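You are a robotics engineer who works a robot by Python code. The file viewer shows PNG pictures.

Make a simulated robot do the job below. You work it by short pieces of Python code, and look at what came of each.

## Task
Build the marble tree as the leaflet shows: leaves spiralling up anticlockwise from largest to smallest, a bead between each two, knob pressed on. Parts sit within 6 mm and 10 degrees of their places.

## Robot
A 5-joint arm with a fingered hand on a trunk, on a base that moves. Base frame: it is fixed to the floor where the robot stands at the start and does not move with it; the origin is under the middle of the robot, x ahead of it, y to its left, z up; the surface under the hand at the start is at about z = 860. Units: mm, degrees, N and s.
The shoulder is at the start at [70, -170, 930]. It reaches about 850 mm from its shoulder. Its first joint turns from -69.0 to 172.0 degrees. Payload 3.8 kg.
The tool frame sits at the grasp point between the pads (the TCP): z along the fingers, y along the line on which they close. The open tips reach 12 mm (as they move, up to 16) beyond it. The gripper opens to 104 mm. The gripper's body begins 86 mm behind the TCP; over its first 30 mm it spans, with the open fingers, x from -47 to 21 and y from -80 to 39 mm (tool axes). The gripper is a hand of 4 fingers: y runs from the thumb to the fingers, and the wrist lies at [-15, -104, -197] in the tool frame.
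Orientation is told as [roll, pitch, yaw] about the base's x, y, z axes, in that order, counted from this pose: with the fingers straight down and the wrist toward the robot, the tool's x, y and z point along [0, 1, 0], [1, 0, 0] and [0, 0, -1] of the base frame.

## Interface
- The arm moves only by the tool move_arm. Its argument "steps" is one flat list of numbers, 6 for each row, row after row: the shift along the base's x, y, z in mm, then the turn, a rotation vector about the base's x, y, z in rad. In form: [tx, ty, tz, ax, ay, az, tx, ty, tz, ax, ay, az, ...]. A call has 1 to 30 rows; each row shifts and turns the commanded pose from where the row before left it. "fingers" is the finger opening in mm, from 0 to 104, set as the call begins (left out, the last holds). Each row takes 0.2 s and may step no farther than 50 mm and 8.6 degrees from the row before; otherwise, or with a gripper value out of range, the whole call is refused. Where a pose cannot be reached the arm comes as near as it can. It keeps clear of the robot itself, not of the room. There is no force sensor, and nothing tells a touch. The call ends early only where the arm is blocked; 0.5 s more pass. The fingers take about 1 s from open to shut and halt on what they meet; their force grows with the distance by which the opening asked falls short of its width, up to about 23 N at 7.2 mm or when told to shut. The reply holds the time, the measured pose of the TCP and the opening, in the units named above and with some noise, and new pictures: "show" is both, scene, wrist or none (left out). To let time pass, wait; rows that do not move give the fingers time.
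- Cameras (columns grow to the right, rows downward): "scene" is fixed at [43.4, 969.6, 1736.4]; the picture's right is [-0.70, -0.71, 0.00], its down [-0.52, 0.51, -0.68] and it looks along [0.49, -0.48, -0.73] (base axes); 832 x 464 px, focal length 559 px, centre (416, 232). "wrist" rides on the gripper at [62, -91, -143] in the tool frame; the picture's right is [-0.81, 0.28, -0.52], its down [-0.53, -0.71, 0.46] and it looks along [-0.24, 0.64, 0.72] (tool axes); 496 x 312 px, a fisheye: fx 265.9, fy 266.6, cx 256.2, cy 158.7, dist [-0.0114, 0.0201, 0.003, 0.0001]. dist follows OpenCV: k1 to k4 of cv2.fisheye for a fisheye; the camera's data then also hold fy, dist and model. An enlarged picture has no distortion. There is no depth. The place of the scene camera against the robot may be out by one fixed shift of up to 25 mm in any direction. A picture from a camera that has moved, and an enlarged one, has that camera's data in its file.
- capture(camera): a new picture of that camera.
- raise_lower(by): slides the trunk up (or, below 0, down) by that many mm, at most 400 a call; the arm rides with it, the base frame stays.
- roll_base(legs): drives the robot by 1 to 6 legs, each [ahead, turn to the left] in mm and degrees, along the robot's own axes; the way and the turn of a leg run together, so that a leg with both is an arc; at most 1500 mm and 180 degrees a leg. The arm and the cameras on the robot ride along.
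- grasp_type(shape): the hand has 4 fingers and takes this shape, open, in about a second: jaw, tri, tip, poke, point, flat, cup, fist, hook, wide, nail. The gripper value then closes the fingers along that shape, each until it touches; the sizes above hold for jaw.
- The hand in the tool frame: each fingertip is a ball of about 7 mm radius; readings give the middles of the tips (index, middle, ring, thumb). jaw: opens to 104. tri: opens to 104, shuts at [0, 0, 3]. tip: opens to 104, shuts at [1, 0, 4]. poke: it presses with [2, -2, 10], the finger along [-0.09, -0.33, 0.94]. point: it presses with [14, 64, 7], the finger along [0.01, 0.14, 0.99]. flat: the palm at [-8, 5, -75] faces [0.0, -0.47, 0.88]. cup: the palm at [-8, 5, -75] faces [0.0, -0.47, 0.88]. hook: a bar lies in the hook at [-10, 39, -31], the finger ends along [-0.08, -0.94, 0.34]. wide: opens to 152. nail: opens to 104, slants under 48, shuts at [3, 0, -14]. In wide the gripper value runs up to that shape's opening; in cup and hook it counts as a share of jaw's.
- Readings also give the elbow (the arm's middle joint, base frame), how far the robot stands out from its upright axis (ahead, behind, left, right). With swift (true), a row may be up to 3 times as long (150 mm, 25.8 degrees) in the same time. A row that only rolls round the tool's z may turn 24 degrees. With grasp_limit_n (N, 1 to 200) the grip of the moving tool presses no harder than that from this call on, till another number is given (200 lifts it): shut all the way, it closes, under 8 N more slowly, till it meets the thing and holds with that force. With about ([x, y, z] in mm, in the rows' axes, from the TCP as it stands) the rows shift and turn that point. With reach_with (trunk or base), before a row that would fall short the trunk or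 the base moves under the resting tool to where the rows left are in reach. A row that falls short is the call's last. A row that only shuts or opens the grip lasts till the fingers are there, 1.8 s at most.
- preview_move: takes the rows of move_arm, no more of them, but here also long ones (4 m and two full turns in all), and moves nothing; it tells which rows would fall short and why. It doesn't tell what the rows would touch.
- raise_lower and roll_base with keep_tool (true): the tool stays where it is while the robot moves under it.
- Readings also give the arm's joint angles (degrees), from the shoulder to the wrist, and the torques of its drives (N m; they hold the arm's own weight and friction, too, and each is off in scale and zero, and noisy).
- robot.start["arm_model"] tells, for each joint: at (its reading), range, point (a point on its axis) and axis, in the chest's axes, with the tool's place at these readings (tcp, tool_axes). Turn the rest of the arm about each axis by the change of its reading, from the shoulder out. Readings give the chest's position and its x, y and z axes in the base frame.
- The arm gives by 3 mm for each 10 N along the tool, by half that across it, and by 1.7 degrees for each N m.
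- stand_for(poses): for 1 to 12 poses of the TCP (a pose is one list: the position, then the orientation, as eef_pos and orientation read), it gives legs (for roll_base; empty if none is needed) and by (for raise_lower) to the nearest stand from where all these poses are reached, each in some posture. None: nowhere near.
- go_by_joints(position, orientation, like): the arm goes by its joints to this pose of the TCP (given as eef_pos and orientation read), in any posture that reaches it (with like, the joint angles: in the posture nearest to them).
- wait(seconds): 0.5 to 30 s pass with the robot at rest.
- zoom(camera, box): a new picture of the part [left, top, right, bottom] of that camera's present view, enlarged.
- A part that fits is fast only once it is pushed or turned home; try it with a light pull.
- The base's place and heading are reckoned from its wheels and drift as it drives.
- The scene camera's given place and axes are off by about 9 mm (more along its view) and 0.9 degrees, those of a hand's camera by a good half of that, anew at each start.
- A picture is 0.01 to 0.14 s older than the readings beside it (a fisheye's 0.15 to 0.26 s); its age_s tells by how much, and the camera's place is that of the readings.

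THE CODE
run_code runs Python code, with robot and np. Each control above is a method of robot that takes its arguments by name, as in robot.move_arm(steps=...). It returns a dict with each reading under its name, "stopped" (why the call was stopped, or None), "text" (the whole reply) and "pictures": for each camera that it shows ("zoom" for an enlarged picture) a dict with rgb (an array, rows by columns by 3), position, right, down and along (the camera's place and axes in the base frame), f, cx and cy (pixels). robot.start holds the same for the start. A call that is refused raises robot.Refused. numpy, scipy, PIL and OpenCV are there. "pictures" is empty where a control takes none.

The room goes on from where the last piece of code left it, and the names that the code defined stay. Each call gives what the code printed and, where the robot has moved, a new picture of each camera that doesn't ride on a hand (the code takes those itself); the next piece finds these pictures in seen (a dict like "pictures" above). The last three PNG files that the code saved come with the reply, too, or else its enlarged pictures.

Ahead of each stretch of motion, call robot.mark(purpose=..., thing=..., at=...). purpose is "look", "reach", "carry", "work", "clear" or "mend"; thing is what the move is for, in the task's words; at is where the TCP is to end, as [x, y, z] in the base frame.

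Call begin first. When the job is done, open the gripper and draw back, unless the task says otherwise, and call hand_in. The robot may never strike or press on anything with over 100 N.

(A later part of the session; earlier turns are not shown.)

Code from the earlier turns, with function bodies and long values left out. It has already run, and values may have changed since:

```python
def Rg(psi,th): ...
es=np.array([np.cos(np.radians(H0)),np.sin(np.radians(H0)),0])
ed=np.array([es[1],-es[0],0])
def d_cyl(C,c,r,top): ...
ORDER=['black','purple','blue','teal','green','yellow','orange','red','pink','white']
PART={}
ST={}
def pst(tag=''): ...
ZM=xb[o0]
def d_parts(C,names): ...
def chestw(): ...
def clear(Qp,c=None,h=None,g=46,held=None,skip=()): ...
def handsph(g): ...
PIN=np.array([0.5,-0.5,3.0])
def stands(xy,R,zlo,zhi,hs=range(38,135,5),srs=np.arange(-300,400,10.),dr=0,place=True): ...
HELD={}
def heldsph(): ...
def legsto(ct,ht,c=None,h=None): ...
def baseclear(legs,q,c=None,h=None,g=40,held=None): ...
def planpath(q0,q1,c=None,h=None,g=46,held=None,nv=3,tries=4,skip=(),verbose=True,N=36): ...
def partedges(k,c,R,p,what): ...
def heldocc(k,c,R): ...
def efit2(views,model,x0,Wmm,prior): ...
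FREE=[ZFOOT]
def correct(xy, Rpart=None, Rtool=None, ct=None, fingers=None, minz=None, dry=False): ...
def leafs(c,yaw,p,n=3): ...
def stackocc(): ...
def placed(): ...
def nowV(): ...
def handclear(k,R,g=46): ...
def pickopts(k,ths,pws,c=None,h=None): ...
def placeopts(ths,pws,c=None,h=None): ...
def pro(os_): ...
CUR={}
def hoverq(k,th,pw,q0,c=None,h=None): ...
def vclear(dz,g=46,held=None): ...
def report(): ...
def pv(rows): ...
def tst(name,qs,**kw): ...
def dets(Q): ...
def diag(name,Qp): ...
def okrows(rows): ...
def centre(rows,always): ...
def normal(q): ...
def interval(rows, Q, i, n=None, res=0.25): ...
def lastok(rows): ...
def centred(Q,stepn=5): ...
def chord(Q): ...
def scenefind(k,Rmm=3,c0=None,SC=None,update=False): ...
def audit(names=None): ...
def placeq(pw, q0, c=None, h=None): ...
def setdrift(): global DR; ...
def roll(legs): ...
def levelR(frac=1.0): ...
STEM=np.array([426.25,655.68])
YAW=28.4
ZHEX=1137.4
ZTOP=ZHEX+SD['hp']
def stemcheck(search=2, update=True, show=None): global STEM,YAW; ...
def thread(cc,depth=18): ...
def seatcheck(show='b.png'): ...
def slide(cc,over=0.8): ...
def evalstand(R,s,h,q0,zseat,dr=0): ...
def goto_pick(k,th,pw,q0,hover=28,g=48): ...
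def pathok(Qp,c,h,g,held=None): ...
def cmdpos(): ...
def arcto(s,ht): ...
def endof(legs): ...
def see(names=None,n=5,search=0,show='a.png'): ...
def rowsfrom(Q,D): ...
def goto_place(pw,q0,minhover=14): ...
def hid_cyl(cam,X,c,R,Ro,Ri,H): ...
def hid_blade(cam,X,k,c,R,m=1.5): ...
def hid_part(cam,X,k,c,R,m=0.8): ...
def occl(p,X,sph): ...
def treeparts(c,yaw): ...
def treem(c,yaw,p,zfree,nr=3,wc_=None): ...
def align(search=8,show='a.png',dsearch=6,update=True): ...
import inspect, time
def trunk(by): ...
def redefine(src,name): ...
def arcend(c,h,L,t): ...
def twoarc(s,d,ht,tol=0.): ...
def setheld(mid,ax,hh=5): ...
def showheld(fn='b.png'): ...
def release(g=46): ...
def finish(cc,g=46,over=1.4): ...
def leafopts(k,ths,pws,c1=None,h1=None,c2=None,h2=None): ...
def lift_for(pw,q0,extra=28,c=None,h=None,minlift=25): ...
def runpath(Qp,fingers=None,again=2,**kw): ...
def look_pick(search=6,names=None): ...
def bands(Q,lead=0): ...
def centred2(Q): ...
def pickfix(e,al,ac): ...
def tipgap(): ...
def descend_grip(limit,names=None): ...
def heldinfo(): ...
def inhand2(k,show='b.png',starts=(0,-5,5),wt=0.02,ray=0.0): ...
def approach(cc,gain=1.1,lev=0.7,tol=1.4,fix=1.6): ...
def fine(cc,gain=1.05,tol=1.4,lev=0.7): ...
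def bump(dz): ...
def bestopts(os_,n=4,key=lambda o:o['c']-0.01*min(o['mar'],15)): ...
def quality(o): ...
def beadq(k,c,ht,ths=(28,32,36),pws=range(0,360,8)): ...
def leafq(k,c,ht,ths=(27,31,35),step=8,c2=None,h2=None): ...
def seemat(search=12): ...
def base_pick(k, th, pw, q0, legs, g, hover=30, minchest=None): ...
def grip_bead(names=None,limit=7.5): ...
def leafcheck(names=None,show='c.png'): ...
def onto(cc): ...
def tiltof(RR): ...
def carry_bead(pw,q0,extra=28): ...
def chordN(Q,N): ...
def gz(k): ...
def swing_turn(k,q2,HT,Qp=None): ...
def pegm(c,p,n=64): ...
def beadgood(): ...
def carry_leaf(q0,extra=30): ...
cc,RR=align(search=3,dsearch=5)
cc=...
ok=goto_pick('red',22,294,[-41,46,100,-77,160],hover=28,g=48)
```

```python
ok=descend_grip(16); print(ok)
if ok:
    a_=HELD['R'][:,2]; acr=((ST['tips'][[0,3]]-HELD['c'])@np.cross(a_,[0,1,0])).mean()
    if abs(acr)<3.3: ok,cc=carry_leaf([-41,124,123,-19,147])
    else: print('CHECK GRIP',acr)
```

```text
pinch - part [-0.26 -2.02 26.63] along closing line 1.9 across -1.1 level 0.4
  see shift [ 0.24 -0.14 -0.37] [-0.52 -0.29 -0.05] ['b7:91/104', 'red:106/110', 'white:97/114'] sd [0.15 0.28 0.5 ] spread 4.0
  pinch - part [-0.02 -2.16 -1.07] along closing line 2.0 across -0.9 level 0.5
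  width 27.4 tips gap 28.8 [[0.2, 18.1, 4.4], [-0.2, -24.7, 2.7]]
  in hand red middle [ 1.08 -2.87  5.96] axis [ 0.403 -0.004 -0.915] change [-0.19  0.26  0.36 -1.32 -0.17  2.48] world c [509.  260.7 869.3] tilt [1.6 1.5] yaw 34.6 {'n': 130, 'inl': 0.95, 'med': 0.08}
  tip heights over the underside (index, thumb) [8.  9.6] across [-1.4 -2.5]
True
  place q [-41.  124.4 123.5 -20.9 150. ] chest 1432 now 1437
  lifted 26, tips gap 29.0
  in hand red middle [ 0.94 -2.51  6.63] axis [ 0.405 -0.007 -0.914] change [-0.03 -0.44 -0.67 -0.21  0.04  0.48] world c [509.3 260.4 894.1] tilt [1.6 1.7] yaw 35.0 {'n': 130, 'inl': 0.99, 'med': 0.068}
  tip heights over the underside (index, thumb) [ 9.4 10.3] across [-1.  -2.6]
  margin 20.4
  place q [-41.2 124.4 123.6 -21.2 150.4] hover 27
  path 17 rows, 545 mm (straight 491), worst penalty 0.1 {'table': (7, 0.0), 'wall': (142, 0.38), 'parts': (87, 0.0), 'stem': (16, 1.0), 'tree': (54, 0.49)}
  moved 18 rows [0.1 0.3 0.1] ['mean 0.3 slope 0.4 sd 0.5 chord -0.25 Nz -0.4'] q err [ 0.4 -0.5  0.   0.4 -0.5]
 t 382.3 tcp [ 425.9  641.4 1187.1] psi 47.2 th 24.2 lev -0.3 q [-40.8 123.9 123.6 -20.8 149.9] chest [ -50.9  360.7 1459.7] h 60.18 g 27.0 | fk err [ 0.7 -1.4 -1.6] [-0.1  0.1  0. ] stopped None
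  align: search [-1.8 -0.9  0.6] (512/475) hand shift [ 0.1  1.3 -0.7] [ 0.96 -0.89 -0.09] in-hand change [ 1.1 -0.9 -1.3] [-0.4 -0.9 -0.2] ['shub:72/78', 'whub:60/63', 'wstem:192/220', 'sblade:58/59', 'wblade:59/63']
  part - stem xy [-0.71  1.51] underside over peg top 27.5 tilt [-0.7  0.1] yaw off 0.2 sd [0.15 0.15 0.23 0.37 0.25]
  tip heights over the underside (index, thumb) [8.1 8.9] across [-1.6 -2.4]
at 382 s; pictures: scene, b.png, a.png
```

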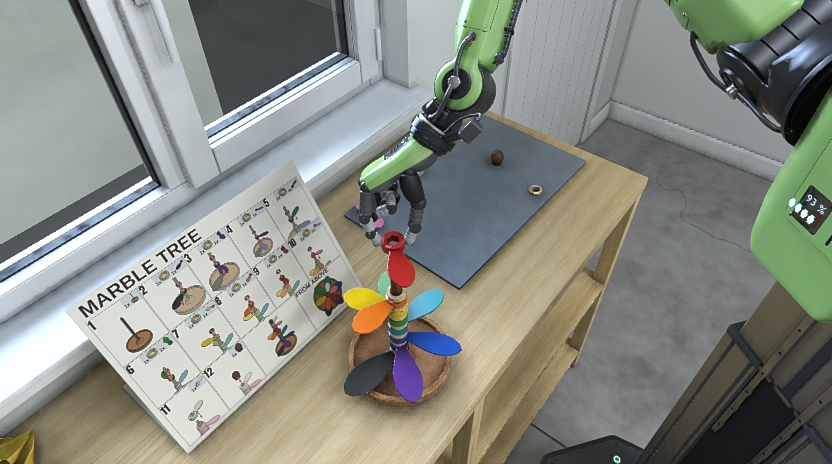

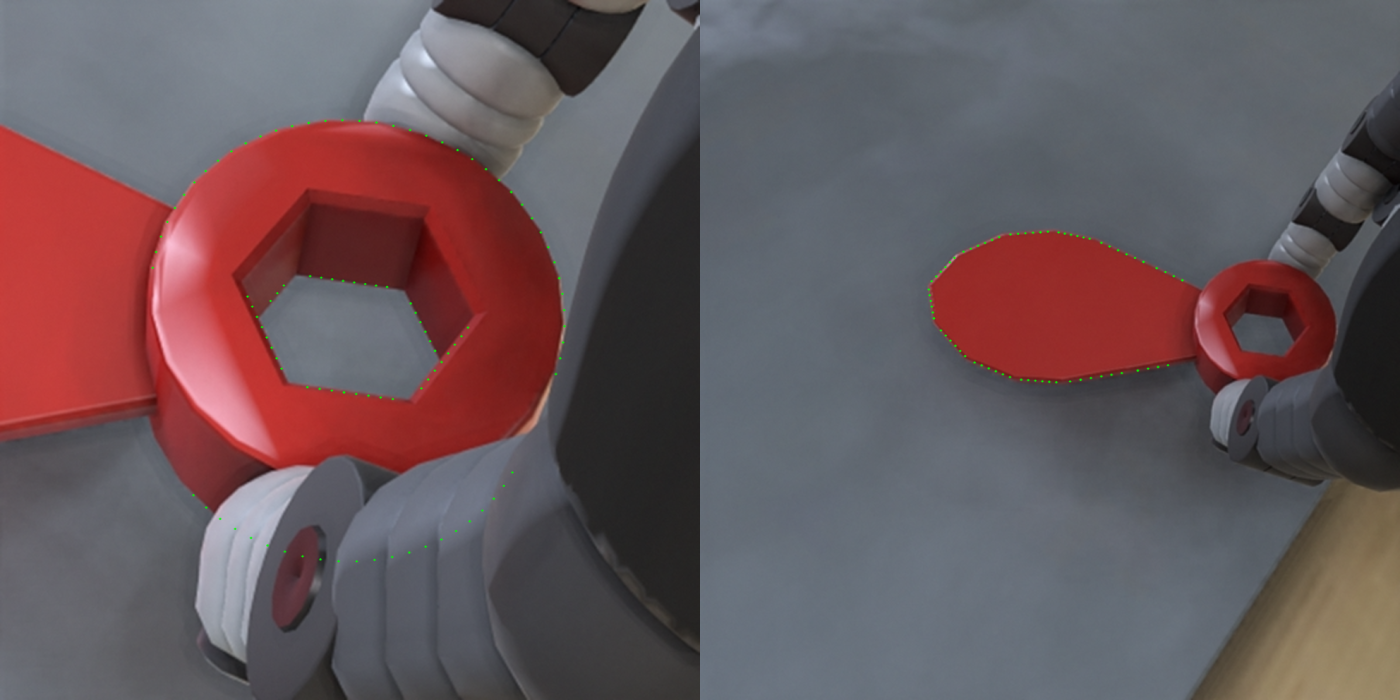

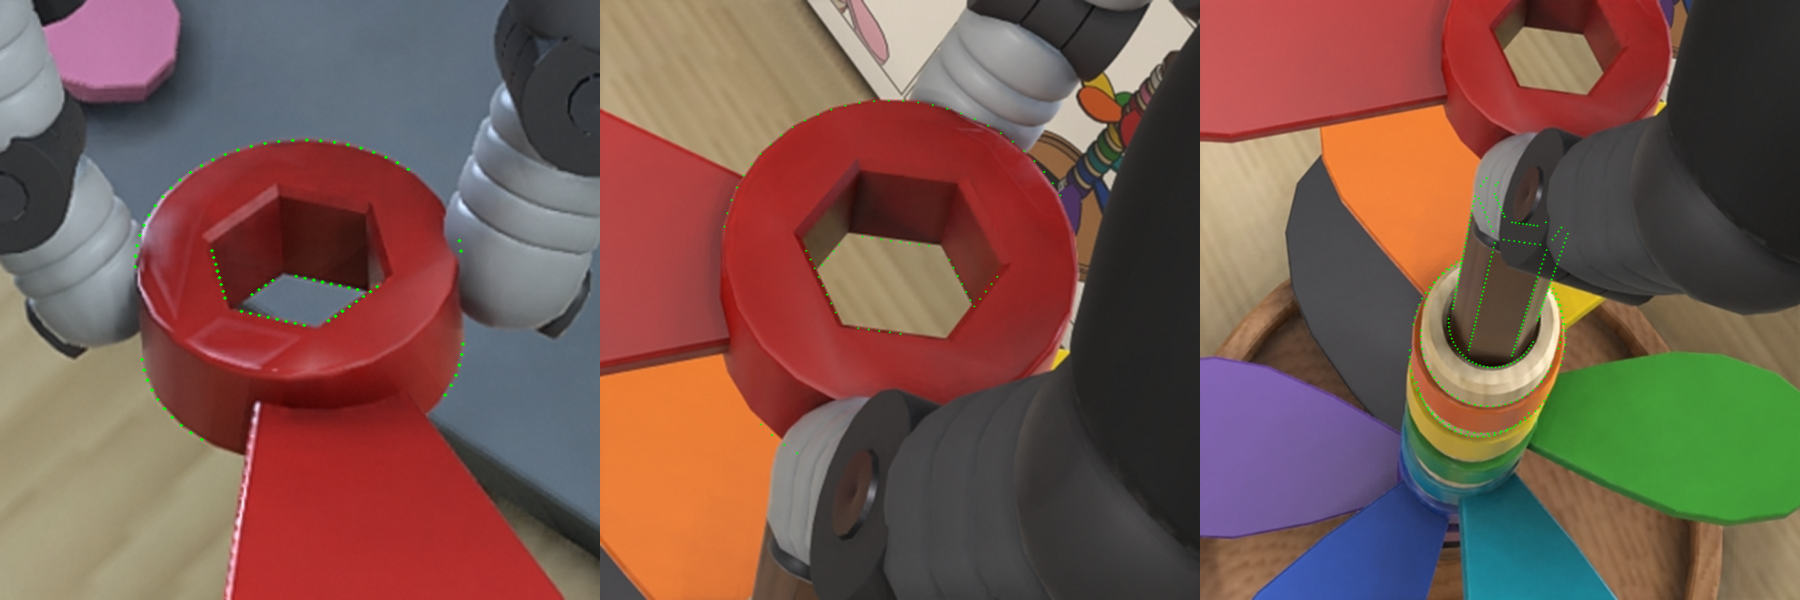

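```python
def onto(cc):
    k=HELD['k']; tol=1.4 if k in ORDER else 1.25; ok,cc=approach(cc,gain=1.0,fix=3.3,tol=tol); setdrift()
    if not ok and -6<cc[2]-ZTOP<12 and np.linalg.norm(cc[:2]-STEM)<4.5: ok,cc=fine(cc,gain=1.0,tol=1.5)
    if ok: ok,cc=thread(cc)
    return ok,cc
ok,cc=onto(cc)
```

```text
align: peg at -1.6 (2 of 20) search [-2.8  0.8  0.1] (579/513) hand shift [0.9 0.8 2. ] [ 0.28 -0.23 -0.06] in-hand change [-0.1  0.2  0.1] [-0.2  0.2  0. ] ['shub:72/77', 'whub:56/62', 'wstem:158/190', 'sblade:61/61', 'wblade:63/64', 'wpeg:0/0']
  part - stem xy [0.17 2.27] underside over peg top 3.8 tilt [-0.5  0.3] yaw off 0.3 sd [0.16 0.16 0.25 0.39 0.26]
  drift [ 9.03 10.99  0.39] base s,d,h 373 7 60.6 residual [-0.1  1.8  0.3]
  correct by [-0.17 -2.27] [-0. -0. -0.] dz -2.5 q [-41.1 123.3 123.4 -20.8 149.3] margin 20.6
  moved 1 rows [0. 0. 0.] [] q err [-0.1 -0.   0.1 -0.1  0. ]
  align: peg at -0.3 (109 of 115) search [-0.3 -0.  -0.1] (1004/622) hand shift [-1.4 -0.4  0.7] [ 0.35 -0.26  0.02] in-hand change [-0.   0.1  0.3] [ 0.2 -0.   0. ] ['shub:68/75', 'whub:55/60', 'wstem:164/180', 'sblade:62/66', 'wblade:64/64', 'wpeg:22/22']
  part - stem xy [-1.06 -0.35] underside over peg top 1.7 tilt [-0.5  0.1] yaw off 0.3 sd [0.12 0.09 0.15 0.4  0.28]
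  align: peg at 0.8 (114 of 160) search [ 0.8 -0.2 -0.4] (991/540) hand shift [ 0.8  0.3 -1.1] [ 0.32 -0.16 -0.32] in-hand change [-0.4  0.4 -0.5] [ 1.  -0.9  0.8] ['shub:24/29', 'whub:27/29', 'wstem:176/185', 'sblade:53/56', 'wblade:55/60', 'wpeg:30/31']
  part - stem xy [ 0.38 -0.11] underside over peg top -30.0 tilt [-1.5 -0.9] yaw off 1.1 sd [0.15 0.1  0.18 0.64 0.43]
  threaded slip 0.8 tilt 1.7 [ 9.8   4.72 -0.25  0.19  0.16]
at 385 s; pictures: scene, a.png
```

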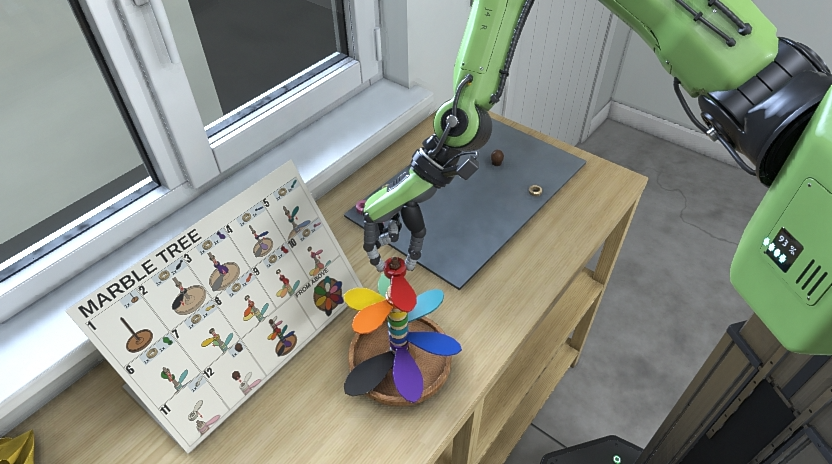

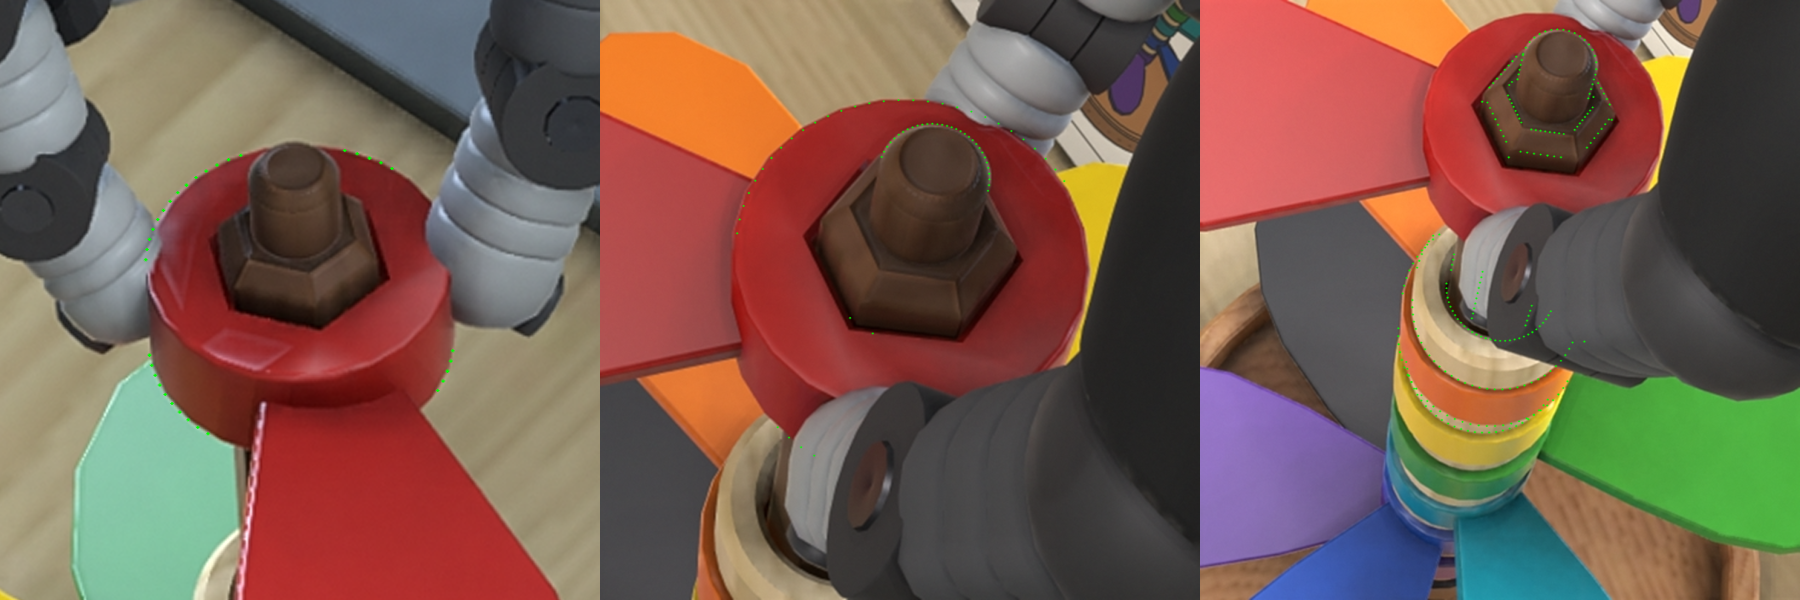

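```python
ok=finish(cc,48,over=0.4)
audit()
```

```text
{'table': (204, 1.0), 'wall': (204, 1.0), 'parts': (352, 1.0), 'stem': (5, 0.0), 'tree': (1, 1.0)}
  slid [ 425.6  640.  1083.3] [9.63 4.59 0.38 0.33 0.1 ] 24.6
  gap over seat 1.00 [-0.1  -0.16] ['s:39/45']
  gap over seat 0.29 [-0.11 -0.15] ['s:46/55']
  stem moved by [ 0.14 -0.2   0.29] ['s:126/137']
  stack top 1087.3
  audit: pink 0.4 (72%), white 0.6 (72%), b2 0.1 (87%), b7 0.3 (84%)
at 388 s; pictures: scene, b.png
```

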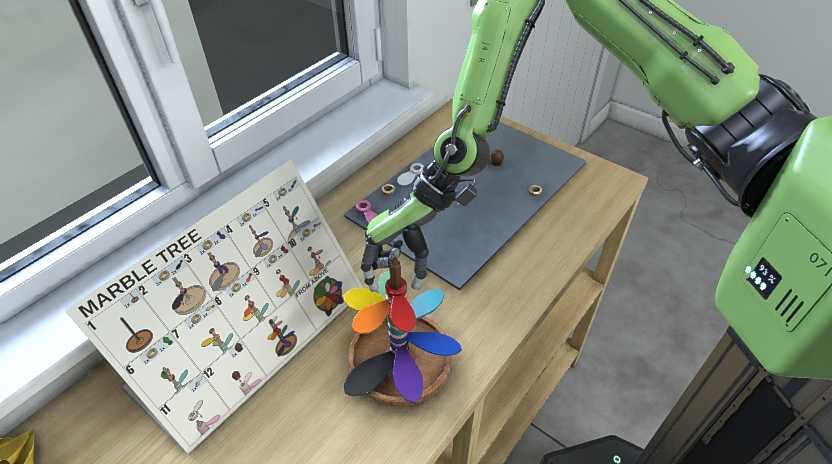

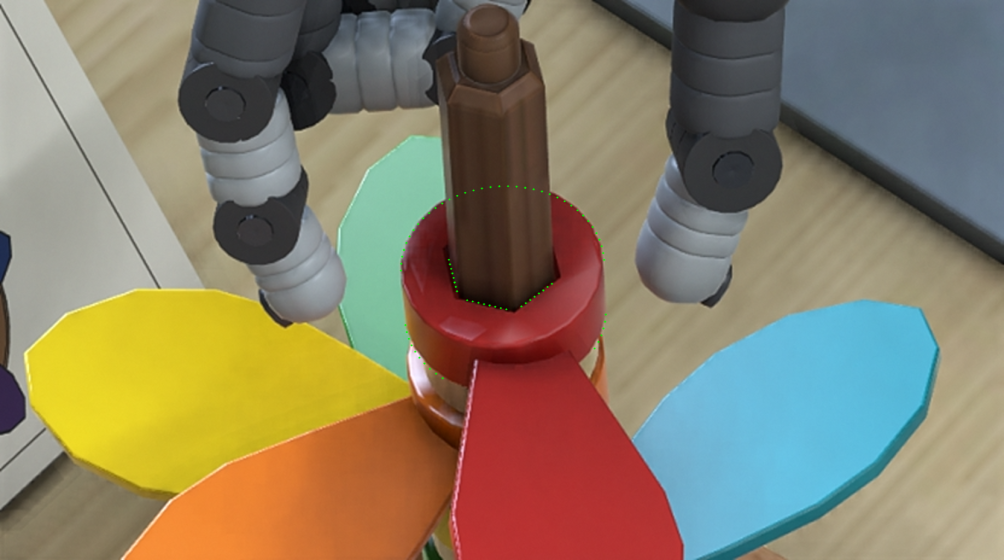

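```python
c,h=chestw(); s0=c@es; dr0=c@ed; print(s0,dr0,h)
def handstem(R,zund,g=30):
    t=np.r_[STEM,zund+10.5]-R@PIN; Hs=handsph(g)[:19]; C=Hs[:,:3]@R.T+t
    return float((d_cyl(C,STEM,9,ZHEX)-Hs[:,3]).min()),float((d_cyl(C,STEM,5,ZTOP)-Hs[:,3]).min())
print([(th,np.round(handstem(Rg(0,th),1097.5)).tolist(),np.round(handstem(Rg(0,th),1122)).tolist()) for th in (-40,-30,-20,-10,0,8,15,22)])
def trav(a,b): return abs(a[0]-b[0])/130+abs(a[1]-b[1])/25+(0.8 if abs(a[0]-b[0])>12 or abs(a[1]-b[1])>1.5 else 0)
HS_=np.arange(20,140,4); SR_=np.arange(-300,760,20.)
def leafsearch(k,zund,ths,start):
    P=PART[k]; turn=YAW+60*(1+ORDER.index(k))-P['beta']; res=[]
    for th in ths:
        if min(handstem(Rg(0,th),zund))<2: continue
        for al in [s_*a for s_ in (1,-1) for a in range(50,131,8)]:
            pw=(P['beta']-al)%360; R1=Rg(pw,th)
            if handclear(k,R1)<3: continue
            t1=np.r_[P['p'],ZM+11]-R1@PIN; A=[o for o in stands(t1[:2],R1,t1[2],t1[2]+30,HS_,SR_,dr0) if o['c']<1.5 and o['mar']>=8]
            if not A: continue
            R2=Rg(pw+turn,th); t2=np.r_[STEM,zund+11]-R2@PIN; Bs=[o for o in stands(t2[:2],R2,t2[2],ZTOP+36,HS_,SR_,dr0) if o['c']<1.6 and o['mar']>=8]
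            if not Bs: continue
            cand=[(trav(start,(a['s'],a['h']))+trav((a['s'],a['h']),(b['s'],b['h']))+trav((b['s'],b['h']),(390,65))+a['c']+b['c']+np.abs(a['q']-b['q']).max()/80+abs(a['z']-b['z'])/200,a,b) for a in A for b in Bs]
            v,a,b=min(cand,key=lambda t:t[0]); res.append((v,th,al,pw,a,b))
    res.sort(key=lambda t:t[0])
    for v,th,al,pw,a,b in res[:12]: print('%.1f th %d al %d psi %.0f | pick s%d h%d %s z%d c%.2f wall %d | place s%d h%d %s z%d c%.2f'%(v,th,al,pw,a['s'],a['h'],a['q'].round(),a['z'],a['c'],a['wall'],b['s'],b['h'],b['q'].round(),b['z'],b['c']))
    return res
t0=time.time(); RP=leafsearch('pink',1097.5,(-45,-36,-28,-20,-10,0,8,15,22,29,36,44),(s0,h)); print(time.time()-t0)
```

```text
371.64279449915534 6.468030534562459 60.57571053646771
[(-40, [-1.0, -1.0], [6.0, 8.0]), (-30, [-4.0, 0.0], [6.0, 8.0]), (-20, [-4.0, -0.0], [6.0, 8.0]), (-10, [-3.0, 1.0], [6.0, 8.0]), (0, [-1.0, 2.0], [6.0, 8.0]), (8, [2.0, 6.0], [6.0, 9.0]), (15, [4.0, 8.0], [6.0, 10.0]), (22, [6.0, 10.0], [6.0, 10.0])]
9.6 th 44 al -130 psi 300 | pick s360 h76 [-15.  55.  60. -55. 162.] z1388 c0.53 wall 50 | place s260 h92 [ -19.   60.  133. -107.  154.] z1480 c1.09
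17.7 th 22 al -130 psi 300 | pick s380 h60 [ 22.  45.  57. -75. 111.] z1339 c1.35 wall 37 | place s-100 h128 [  47.   67.   55. -107.  104.] z1327 c1.53
18.2 th 29 al -130 psi 300 | pick s360 h60 [ 17.  47.  68. -78. 118.] z1304 c1.44 wall 41 | place s-120 h132 [  48.   73.   55. -105.  105.] z1270 c1.29
18.2 th 36 al -130 psi 300 | pick s360 h60 [ 12.  49.  75. -77. 126.] z1285 c1.37 wall 45 | place s-120 h132 [  48.   75.   61. -106.  107.] z1222 c1.20
18.5 th 44 al -122 psi 292 | pick s380 h60 [  9.  55.  84. -85. 138.] z1226 c1.47 wall 56 | place s-120 h132 [  40.   76.   65. -107.  123.] z1232 c1.54
19.0 th 15 al -130 psi 300 | pick s180 h84 [ 34.  50.  25. -72. 115.] z1352 c1.17 wall 32 | place s-100 h136 [  51.   76.   42. -106.   96.] z1306 c1.52
19.2 th 36 al -122 psi 292 | pick s360 h64 [ 10.  51.  71. -80. 135.] z1299 c1.18 wall 51 | place s-120 h136 [  45.   79.   55. -107.  115.] z1232 c1.24
19.2 th 29 al -122 psi 292 | pick s120 h92 [ 26.  53.  29. -73. 138.] z1345 c1.09 wall 47 | place s-120 h136 [  46.   76.   48. -105.  112.] z1285 c1.42
18.271748781204224
at 388 s; pictures: none, as the robot has not moved
```

```python
HS_=np.arange(44.6,112,2); SR_=s0+np.arange(-260,101,20.)
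GS,GH=np.meshgrid(SR_,HS_,indexing='ij'); GS=GS.ravel(); GH=GH.ravel()
TT=np.abs(GS[:,None]-GS[None])/130+np.abs(GH[:,None]-GH[None])/25; TT=TT+1.2*(TT>0)
def sid(o): return int(round((o['s']-SR_[0])/20))*len(HS_)+int(round((o['h']-HS_[0])/2))
def cost(o): return o['c']+0.1*max(13-o['mar'],0)+0.03*max(o['z']-1468,0)+0.02*max(45-o['wall'],0)
def optlist(xy,R,zlo,zhi): return [o for o in stands(xy,R,zlo,zhi,HS_,SR_,dr0) if o['c']<1.5 and o['mar']>=6 and o['z']>1150]
def handclear2(k,R,others,g=46):
    t=np.r_[PART[k]['p'],ZM+(11 if k!='knob' else 24)]-R@PIN; Hs=handsph(g)[:16]; C=Hs[:,:3]@R.T+t
    return float((d_parts(C,others)-Hs[:,3]).min()) if others else 99
def partopts(k,zund,ths,others):
    P=PART[k]; out=[]
    for th in ths:
        if k in ORDER: pairs=[([(P['beta']-al)%360],[(YAW+60*(1+ORDER.index(k))-al)%360],al) for al in [s_*a for s_ in (1,-1) for a in range(50,131,5)]]
        else: pairs=[(range(0,360,12),range(0,360,12),90)]
        for p1,p2,al in pairs:
            A=[];Bs=[]; hz=24 if k=='knob' else 11
            for pw in p1:
                R1=Rg(pw,th)
                if handclear2(k,R1,others)<5: continue
                t1=np.r_[P['p'],ZM+hz]-R1@PIN; A+=[dict(o,pw=pw) for o in optlist(t1[:2],R1,t1[2],t1[2]+30)]
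            if not A: continue
            for pw in p2:
                R2=Rg(pw,th); t2=np.r_[STEM,zund+hz]-R2@PIN; Bs+=[dict(o,pw=pw) for o in optlist(t2[:2],R2,t2[2],ZTOP+hz+25)]
            if Bs: out.append((th,al,A,Bs))
    return out
t0=time.time()
OP={}
OP['pink']=partopts('pink',1097.5,(40,44,48,52),['white','knob','b7']); print(len(OP['pink']),time.time()-t0)
OP['white']=partopts('white',1122,(-10,0,8,16,24,32,40),['knob']); print(len(OP['white']),time.time()-t0)
OP['b7a']=partopts('b7',1087.3,(20,26,32),['white','knob','pink']); OP['b2']=partopts('b2',1087.3,(20,26,32),['knob']); OP['b7b']=partopts('b7',1112,(10,18,26,32),['white','knob']); print(time.time()-t0)
OP['knob']=partopts('knob',1137,(0,8,16),[]); print(time.time()-t0)
```

```text
4 10.42203950881958
45 34.17198348045349
72.78535866737366
87.29363560676575
at 388 s; pictures: none, as the robot has not moved
```

```python
def chain(keys,st0):
    V=np.full(len(GS),9e9); V[st0]=0; hist=[]
    for key in keys:
        Vp=(V[:,None]+TT); prev=Vp.argmin(0); Vp=Vp.min(0); Vn=np.full(len(GS),9e9); bp={}
        for th,al,A,Bs in OP[key]:
            def top(L):
                d={}
                for o in L: d.setdefault(sid(o),[]).append(o)
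                return [o for v in d.values() for o in sorted(v,key=cost)[:2]]
            A=top(A); Bs=top(Bs)
            sa=np.array([sid(o) for o in A]); sb=np.array([sid(o) for o in Bs]); qa=np.array([o['q'] for o in A]); qb=np.array([o['q'] for o in Bs])
            Cc=(Vp[sa]+np.array([cost(o) for o in A]))[:,None]+TT[np.ix_(sa,sb)]+np.array([cost(o) for o in Bs])[None]+np.abs(qa[:,None]-qb[None]).max(2)/120+max(60-min(abs(al),180-abs(al)),0)/25+(th/20 if key=='knob' else max(th-30,0)/30)
            b=Cc.argmin(0); cm=Cc.min(0)
            for n in np.argsort(cm):
                if cm[n]<Vn[sb[n]]: Vn[sb[n]]=cm[n]; bp[sb[n]]=(key,th,al,A[b[n]],Bs[n],prev[sa[b[n]]])
        V=Vn; hist.append(bp)
    s=V.argmin(); out=[]; tot=V.min()
    for bp in hist[::-1]: out.append(bp[s]); s=bp[s][-1]
    print('total %.1f'%tot)
    for key,th,al,a,b,_ in out[::-1]: print('%-6s th %d al %d | pick s%d h%.1f psi %.0f %s z%d c%.2f wall %d | place s%d h%.1f psi %.0f %s z%d c%.2f'%(key,th,al,a['s'],a['h'],a['pw'],a['q'].round(),a['z'],a['c'],a['wall'],b['s'],b['h'],b['pw'],b['q'].round(),b['z'],b['c']))
    return out[::-1]
st0=sid(dict(s=s0,h=60.6))
P1=chain(['b2','pink','b7b','white','knob'],st0); P2=chain(['b7a','pink','b2','white','knob'],st0)
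for th,al,A,Bs in OP['pink']:
    print(th,al,len(A),len(Bs))
    for b in sorted(Bs,key=cost)[:4]: print('    place s%d h%.1f %s z%d c%.2f mar %d'%(b['s'],b['h'],b['q'].round(),b['z'],b['c'],b['mar']))
```

```text
total 20.8
b2     th 20 al 90 | pick s371 h60.6 psi 36 [-49.  55.  37.  53.  86.] z1446 c0.61 wall 263 | place s371 h60.6 psi 48 [-43. 129. 124. -24. 151.] z1462 c0.67
pink   th 44 al -130 | pick s371 h60.6 psi 300 [  3.  54.  81. -73. 139.] z1271 c1.12 wall 50 | place s271 h90.6 psi 338 [ -19.   60.  135. -107.  153.] z1475 c1.12
b7b    th 32 al 90 | pick s271 h90.6 psi 348 [-27.  55.  19.  15. 144.] z1427 c1.08 wall 16 | place s271 h90.6 psi 132 [-52. 112.  65.  75.  98.] z1447 c1.01
white  th 24 al 115 | pick s271 h90.6 psi 342 [-44.  56.  27.   9. 155.] z1417 c1.30 wall 29 | place s271 h90.6 psi 153 [-59. 120.  63.  78.  78.] z1463 c0.99
knob   th 0 al 90 | pick s251 h80.6 psi 48 [-42.  52.  16.  50.  76.] z1463 c0.83 wall 151 | place s251 h80.6 psi 144 [-45. 124.  88.  43.  74.] z1466 c1.12
total 21.5
b7a    th 20 al 90 | pick s371 h60.6 psi 312 [ 25.  43.  19. -35. 100.] z1459 c0.99 wall 34 | place s371 h60.6 psi 48 [-43. 129. 124. -24. 151.] z1462 c0.67
pink   th 44 al -130 | pick s371 h60.6 psi 300 [  3.  54.  81. -73. 139.] z1271 c1.12 wall 50 | place s291 h88.6 psi 338 [ -21.   61.  137. -107.  154.] z1472 c1.13
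b2     th 20 al 90 | pick s291 h76.6 psi 60 [-53.  50.  29.  68.  75.] z1437 c0.64 wall 250 | place s291 h76.6 psi 108 [-43. 118.  91.  37. 108.] z1452 c1.10
white  th -10 al 60 | pick s291 h76.6 psi 37 [-58.  79.  48.  11. 107.] z1354 c0.93 wall 21 | place s291 h76.6 psi 208 [-59. 141.  74.  75.  16.] z1456 c1.38
knob   th 0 al 90 | pick s291 h76.6 psi 36 [-41.  52.  18.  42.  83.] z1469 c0.85 wall 152 | place s291 h76.6 psi 156 [-46. 129.  87.  52.  64.] z1452 c1.26
40 -130 273 1
    place s111 h102.6 [   1.   52.  111. -107.  139.] z1482 c1.45 mar 8
44 -130 206 5
    place s271 h90.6 [ -19.   60.  135. -107.  153.] z1475 c1.12 mar 8
    place s291 h88.6 [ -21.   61.  137. -107.  154.] z1472 c1.13 mar 7
    place s251 h92.6 [ -18.   59.  132. -107.  153.] z1479 c1.09 mar 8
    place s151 h100.6 [  -7.   56.  119. -106.  148.] z1481 c1.19 mar 9
48 -125 120 1
    place s111 h106.6 [  -7.   58.  113. -108.  157.] z1479 c1.12 mar 7
48 -130 134 9
    place s211 h96.6 [ -17.   62.  129. -106.  158.] z1468 c1.05 mar 9
    place s131 h102.6 [  -8.   59.  118. -105.  153.] z1466 c1.20 mar 10
    place s111 h104.6 [  -7.   58.  115. -104.  153.] z1473 c1.17 mar 11
    place s171 h100.6 [ -15.   61.  123. -104.  159.] z1480 c1.00 mar 11
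at 388 s; pictures: none, as the robot has not moved
```

```python
c,h=chestw()
for o in sorted([o for o in pickopts('b7',[20,23,26,29],range(288,348,6)) if o['z']>1150],key=quality)[:14]:
    cl=clear(o['q'][None],np.r_[c[:2],o['z']],h,g=44,skip=['b7']); print('th',o['th'],'psi',o['pw'],o['q'].round(),'z',round(o['z']),'c %.2f'%o['c'],'mar %d hc %.0f wall %.0f'%(o['mar'],o['hc'],cl['wall'][0]))
pro(sorted([o for o in placeopts([23,26],range(24,100,6)) if o['z']>1150],key=quality)[:4])
```

```text
th 20 psi 312 [ 25.  43.  20. -35. 100.] z 1428 c 1.00 mar 17 hc 8 wall 34
th 23 psi 312 [ 22.  43.  23. -33. 104.] z 1430 c 1.02 mar 20 hc 8 wall 36
th 26 psi 312 [ 18.  43.  27. -32. 108.] z 1430 c 1.09 mar 25 hc 8 wall 38
th 29 psi 312 [ 13.  44.  33. -33. 113.] z 1424 c 1.13 mar 31 hc 8 wall 39
th 23 psi 306 [ 19.  44.  32. -44. 110.] z 1413 c 0.92 mar 30 hc 5 wall 40
th 26 psi 306 [ 15.  44.  37. -43. 115.] z 1411 c 0.92 mar 34 hc 5 wall 42
th 29 psi 306 [ 11.  45.  42. -44. 119.] z 1404 c 0.92 mar 39 hc 5 wall 43
th 20 psi 306 [ 22.  44.  28. -45. 106.] z 1412 c 0.93 mar 26 hc 5 wall 38
  th 23 psi 42 [-43. 128. 126. -29. 157.] z 1445 c 0.67 mar 15 
  th 26 psi 42 [-41. 124. 126. -26. 155.] z 1438 c 0.72 mar 17 
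  th 23 psi 48 [-41. 125. 124. -22. 150.] z 1440 c 0.73 mar 20 
  th 26 psi 48 [-40. 122. 123. -19. 149.] z 1435 c 0.80 mar 21
at 388 s; pictures: none, as the robot has not moved
```

```python
CUR['th']=25
ok=goto_pick('b7',25,312,[19,43,26,-32,107],hover=28,g=44)
if ok: pst(); e,al,ac=look_pick()
```

```text
hover q [ 19.4  43.1  25.7 -32.5 106.8] trunk by 101
{'table': (204, 0.0), 'wall': (205, 0.0), 'parts': (352, 0.0), 'stem': (10, 0.0), 'tree': (6, 0.0)}
  path 18 rows, 542 mm (straight 525), worst penalty 0.4 {'table': (30, 1.0), 'wall': (28, 1.0), 'parts': (23, 1.0), 'stem': (29, 0.04), 'tree': (84, 0.11)}
  moved 18 rows [-0.  -0.2 -1.4] ['mean -0.1 slope 0.4 sd 0.6 chord 0.28 Nz 0.0'] q err [-0.3  0.   0.6 -0.6  0.1]
 t 393.3 tcp [765.1 347.5 907.6] psi -48.3 th 24.8 lev 0.1 q [ 19.1  43.1  26.3 -33.1 106.9] chest [ -50.4  360.  1456.9] h 60.18 g 44.3 | fk err [-0.1  0.2 -0.2] [-0.1  0.   0.2] stopped None
  see shift [ 0.57 -1.34 -0.01] [ 0.11 -0.17  0.77] ['pink:105/109', 'b7:59/59'] sd [0.2  0.14 0.22] spread 0.0
  drift [ 9.43 10.11  0.43] base s,d,h 372 8 60.6 residual [ 0.4 -1.  -0. ]
  target vs map [-0.1 -0.   0.1] on mat [-0. -0.] yaw -0.0 {'n': 59, 'inl': 1.0, 'med': 0.038}
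  pinch - part [ 1.66  0.71 26.88] along closing line 0.7 across 1.7 level 0.1
at 393 s; pictures: scene, a.png, b.png
```

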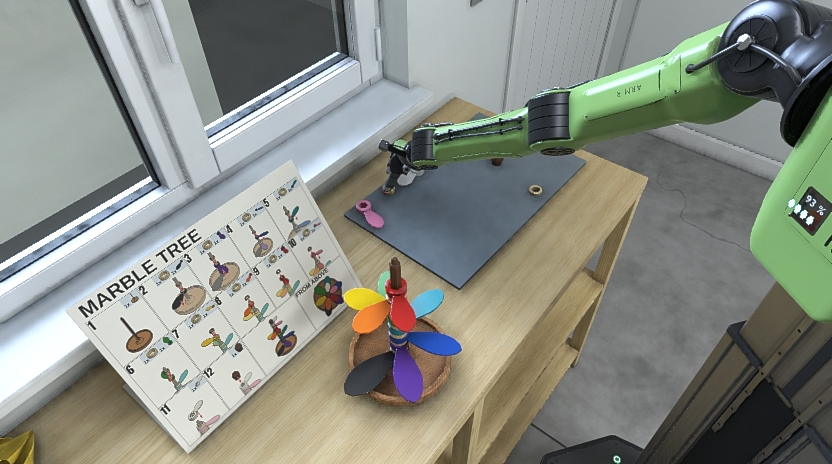

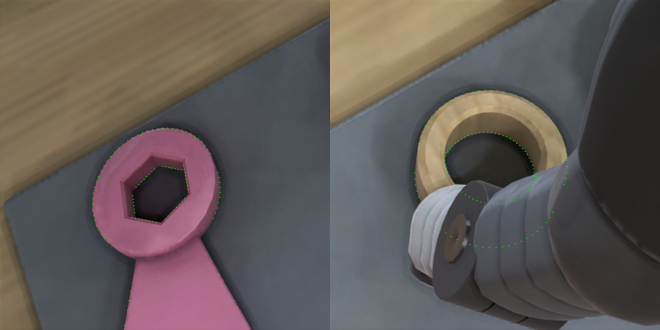

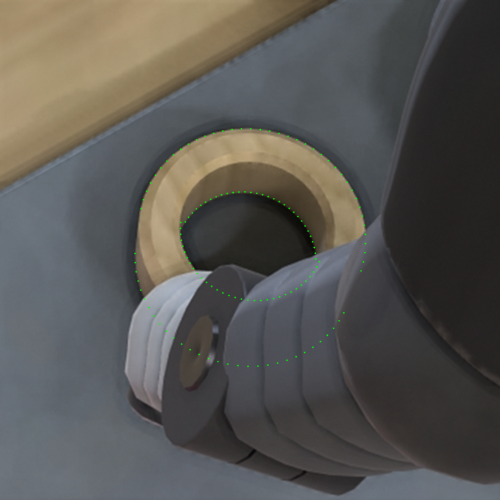

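```python
ok=grip_bead(); print(ok)
if ok and beadgood(): ok,cc=carry_bead(45,[-41,124,125,-24,153])
else: print('CHECK GRIP')
```

```text
pinch - part [ 1.66  0.71 26.88] along closing line 0.7 across 1.7 level 0.1
  see shift [-0.05 -0.49  0.6 ] [-0.01 -0.18 -0.18] ['pink:107/110', 'b7:84/84'] sd [0.11 0.05 0.17] spread 0.7
  pinch - part [ 1.63  0.2  -0.3 ] along closing line 0.9 across 1.3 level 0.1
  width 22.8 tips gap 25.2 [[0.1, 16.5, 4.6], [1.1, -22.7, 2.4]]
  in hand b7 middle [-3.67 -3.28  5.05] axis [ 0.421  0.022 -0.907] change [ 0.23 -0.18 -0.03  0.9   0.65  0.  ] world c [769.2 363.5 869.4] tilt [ 0.7 -0.9] yaw 0.0 {'n': 62, 'inl': 0.92, 'med': 0.03}
  tip heights over the underside (index, thumb) [7.4 9. ] across [3.2 3.2]
True
  place q [-39.9 124.  125.6 -24.6 152. ] chest 1423 now 1429
  lifted 25, tips gap 26.3
  in hand b7 middle [-4.02 -2.46  4.92] axis [ 0.423  0.027 -0.906] change [ 0.1   0.04 -0.03  0.17  0.27  0.  ] world c [769.4 362.6 894.3] tilt [ 0.9 -1.1] yaw 0.0 {'n': 64, 'inl': 0.91, 'med': 0.033}
  tip heights over the underside (index, thumb) [7.9 8. ] across [3.1 3.2]
  place q [-39.6 123.8 126.4 -25.4 151.7] hover 34
  path 19 rows, 568 mm (straight 537), worst penalty 0.4 {'table': (14, 0.0), 'wall': (28, 0.0), 'parts': (18, 0.0), 'stem': (23, 1.0), 'tree': (84, 1.0)}
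  moved 19 rows [-0.4  0.6 -1.1] ['mean 0.0 slope -0.2 sd 0.4 chord 0.19 Nz -0.1'] q err [-0.1 -0.3 -0.5  0.5 -0.1]
 t 401.7 tcp [ 423.3  646.  1193.3] psi 44.6 th 25.1 lev 1.3 q [-39.7 123.5 125.9 -24.9 151.6] chest [ -50.4  360.4 1456.2] h 60.18 g 22.9 | fk err [-0.6  0.4 -0.3] [-0.1  0.1  0.1] stopped None
  align: search [-1.8 -0.9 -0.1] (576/480) hand shift [ 0.3  1.5 -0.2] [ 0.74 -0.44  0.08] in-hand change [ 0.8 -1.  -1.4] [1.3 0.3 0. ] ['shub:116/117', 'whub:53/64', 'wstem:182/213']
  part - stem xy [1.33 1.54] underside over peg top 35.0 tilt [ 0.5 -1.2]  sd [0.14 0.12 0.2  0.54 0.48]
  tip heights over the underside (index, thumb) [6.8 6.9] across [3.3 4.1]
at 402 s; pictures: scene, b.png, a.png
```

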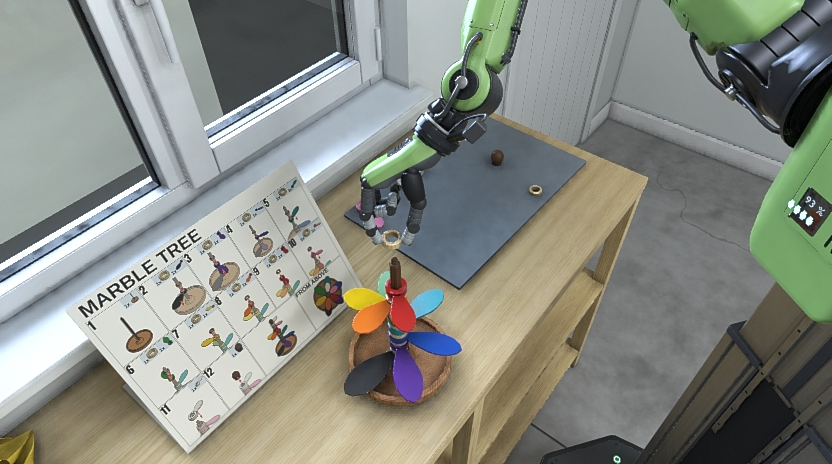

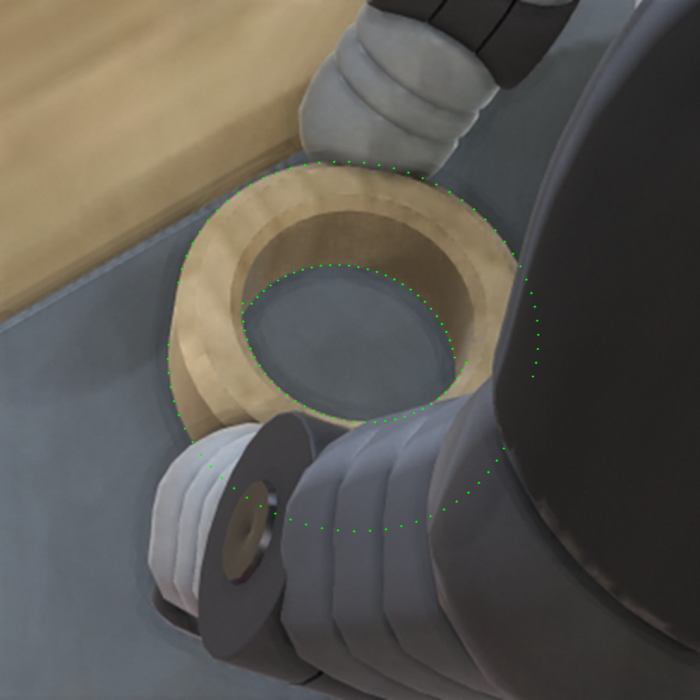

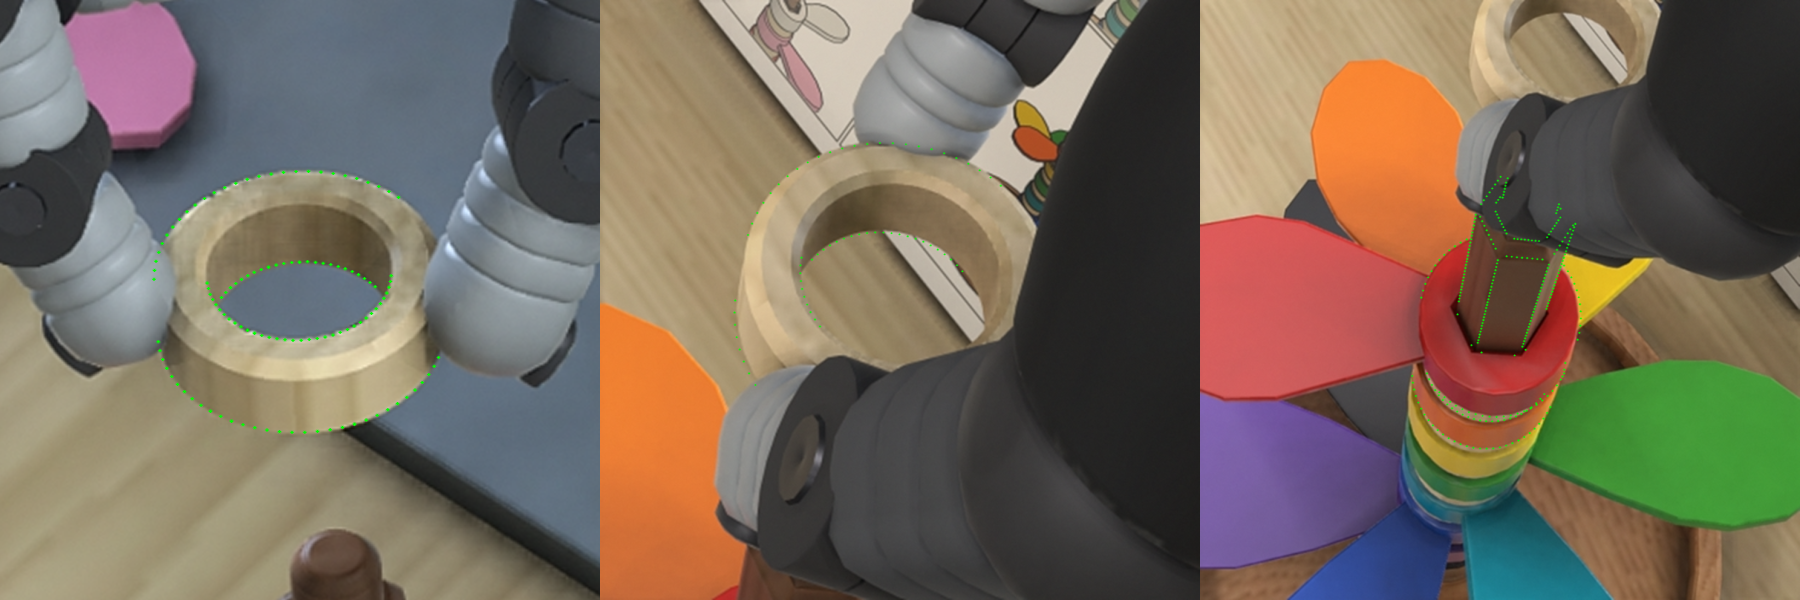

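```python
ok,cc=onto(cc)
```

```text
align: peg at 3.5 (1 of 35) search [ 0.2  0.2 -0.6] (367/337) hand shift [ 0.4  1.  -1.3] [ 0.67 -0.07 -0.03] in-hand change [ 0.3 -0.6 -1.1] [-0.5  0.5  0. ] ['shub:108/111', 'whub:55/64', 'wstem:89/121', 'wpeg:0/0']
  part - stem xy [1.38 1.91] underside over peg top 1.8 tilt [ 1.  -0.8]  sd [0.21 0.18 0.32 0.58 0.49]
  drift [ 9.34 10.79  0.4 ] base s,d,h 374 8 60.6 residual [ 1.3  2.2 -0.3]
  correct by [-1.38 -1.91] [-0. -0. -0.] dz -1.8 q [-39.7 122.9 126.3 -25.3 151.1] margin 17.7
  moved 1 rows [0. 0. 0.] [] q err [ 0.   0.2  0.2 -0.2  0.1]
  align: peg at 2.7 (0 of 30) search [ 2.4  0.6 -0.3] (329/278) hand shift [-1.7  1.6 -1.5] [ 0.22 -0.06 -0.  ] in-hand change [-0.1  0.2  0.2] [ 0.1 -0.3  0. ] ['shub:104/108', 'whub:51/64', 'wstem:79/91', 'wpeg:0/0']
  part - stem xy [-1.35  0.38] underside over peg top 0.7 tilt [ 0.6 -0.8]  sd [0.31 0.26 0.46 0.62 0.52]
  align: peg at -2.8 (14 of 160) search [-3.7  0.7 -0.6] (353/255) hand shift [-1.   0.2  1.8] [-0.02 -0.2  -0.01] in-hand change [ 2.2  0.8 -0.7] [9.8 5.8 0. ] ['shub:65/70', 'whub:3/3', 'wstem:114/126', 'wpeg:20/21']
  part - stem xy [-3.03  2.31] underside over peg top -25.8 tilt [  6.5 -10.6]  sd [0.26 0.22 0.39 1.23 0.69]
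  NOT THREADED slip 2.5 tilt 12.4 [ 9.56  4.32 -0.65  0.03  0.12]
at 405 s; pictures: scene, a.png
```

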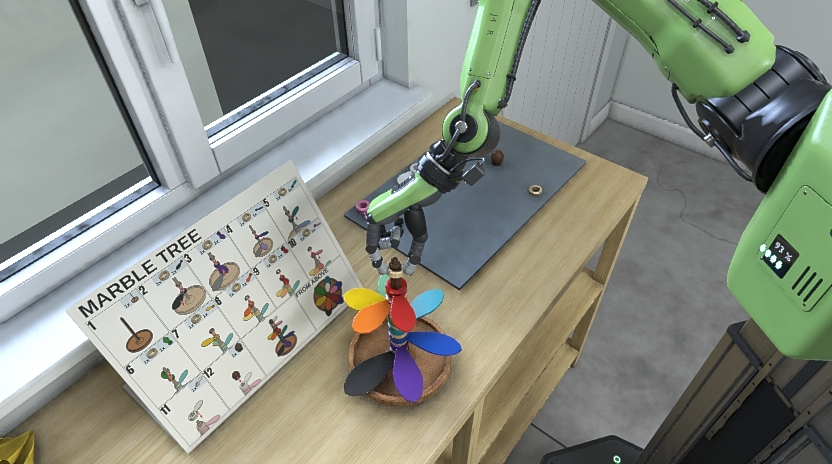

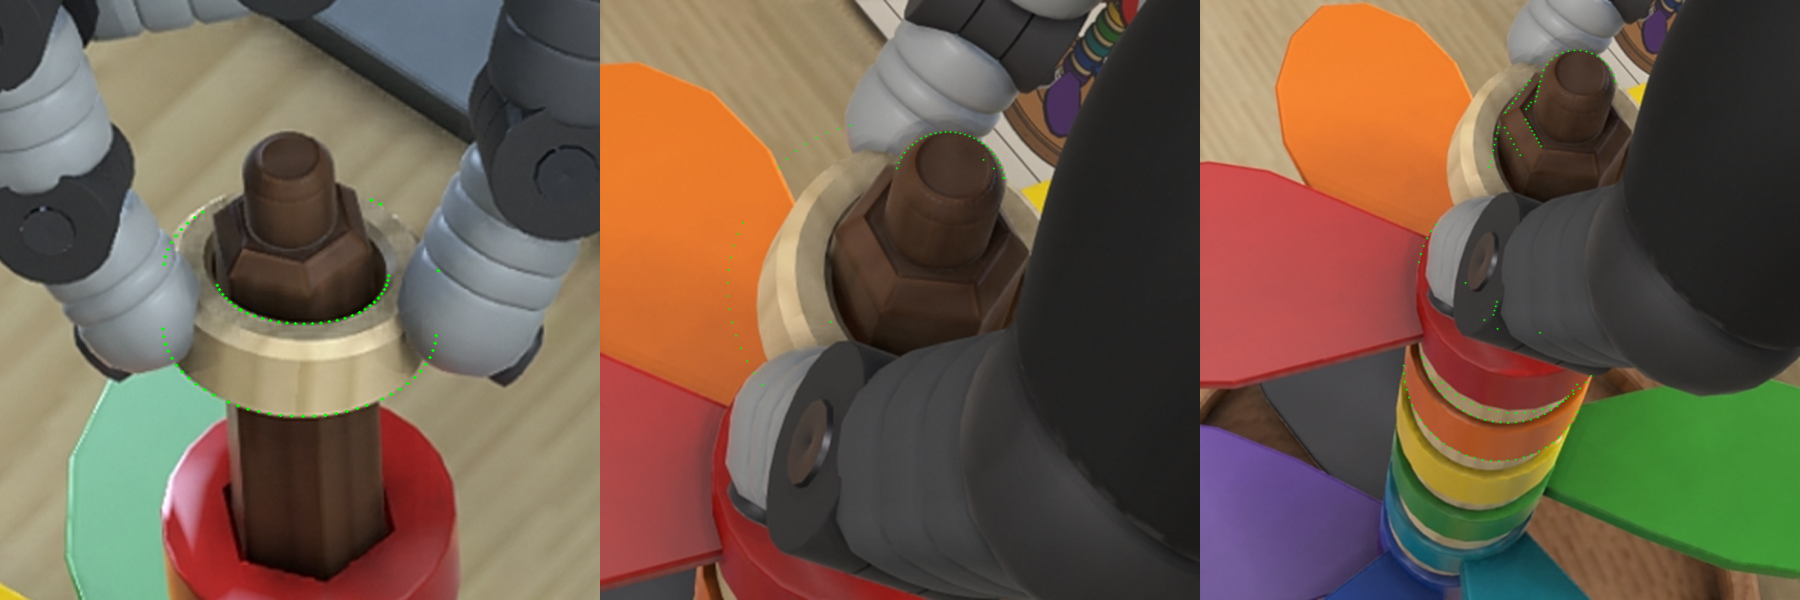

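```python
import inspect
pst()
print(CUR, HELD, cc, FREE)
```

```text
    slip=np.linalg.norm(HELD['c']-old); tilt=tiltof(RR); ok=slip<2.0 and np.linalg.norm(cc[:2]-STEM)<1.3 and tilt<5 and cc[2]<ZHEX-depth+4
    print('  threaded' if ok else '  NOT THREADED','slip %.1f tilt %.1f'%(slip,tilt),ST['tau']); return ok,cc

 t 404.6 tcp [ 420.2  644.2 1128.9] psi 44.5 th 25.2 lev 1.2 q [-39.8 123.3 126.5 -25.5 151.4] chest [ -51.8  360.3 1394.7] h 60.18 g 22.1 | fk err [ 0.7  0.3 -2.2] [-0.   0.2 -0. ] stopped None
{'k': 'b7', 'R': array([[ 0.67351794,  0.66913061,  0.31406657],
       [ 0.60643828, -0.74314483,  0.28278681],
       [ 0.42261826,  0.        , -0.90630779]]), 'th': 25, 'pw': 312, 'info': ['shub:65/70', 'whub:3/3', 'wstem:114/126', 'wpeg:20/21'], 'good': np.True_} {'k': 'b7', 'c': array([-2.85243463, -3.17147311,  6.4737973 ]), 'R': array([[ 0.73084761,  0.64442419,  0.22383005],
       [ 0.66577753, -0.74530362, -0.02748559],
       [ 0.14881165,  0.16946056, -0.97423294]])} [ 422.76390365  658.09828507 1122.77177393] [np.float64(1087.259117434502)]
at 405 s; pictures: none, as the robot has not moved
```

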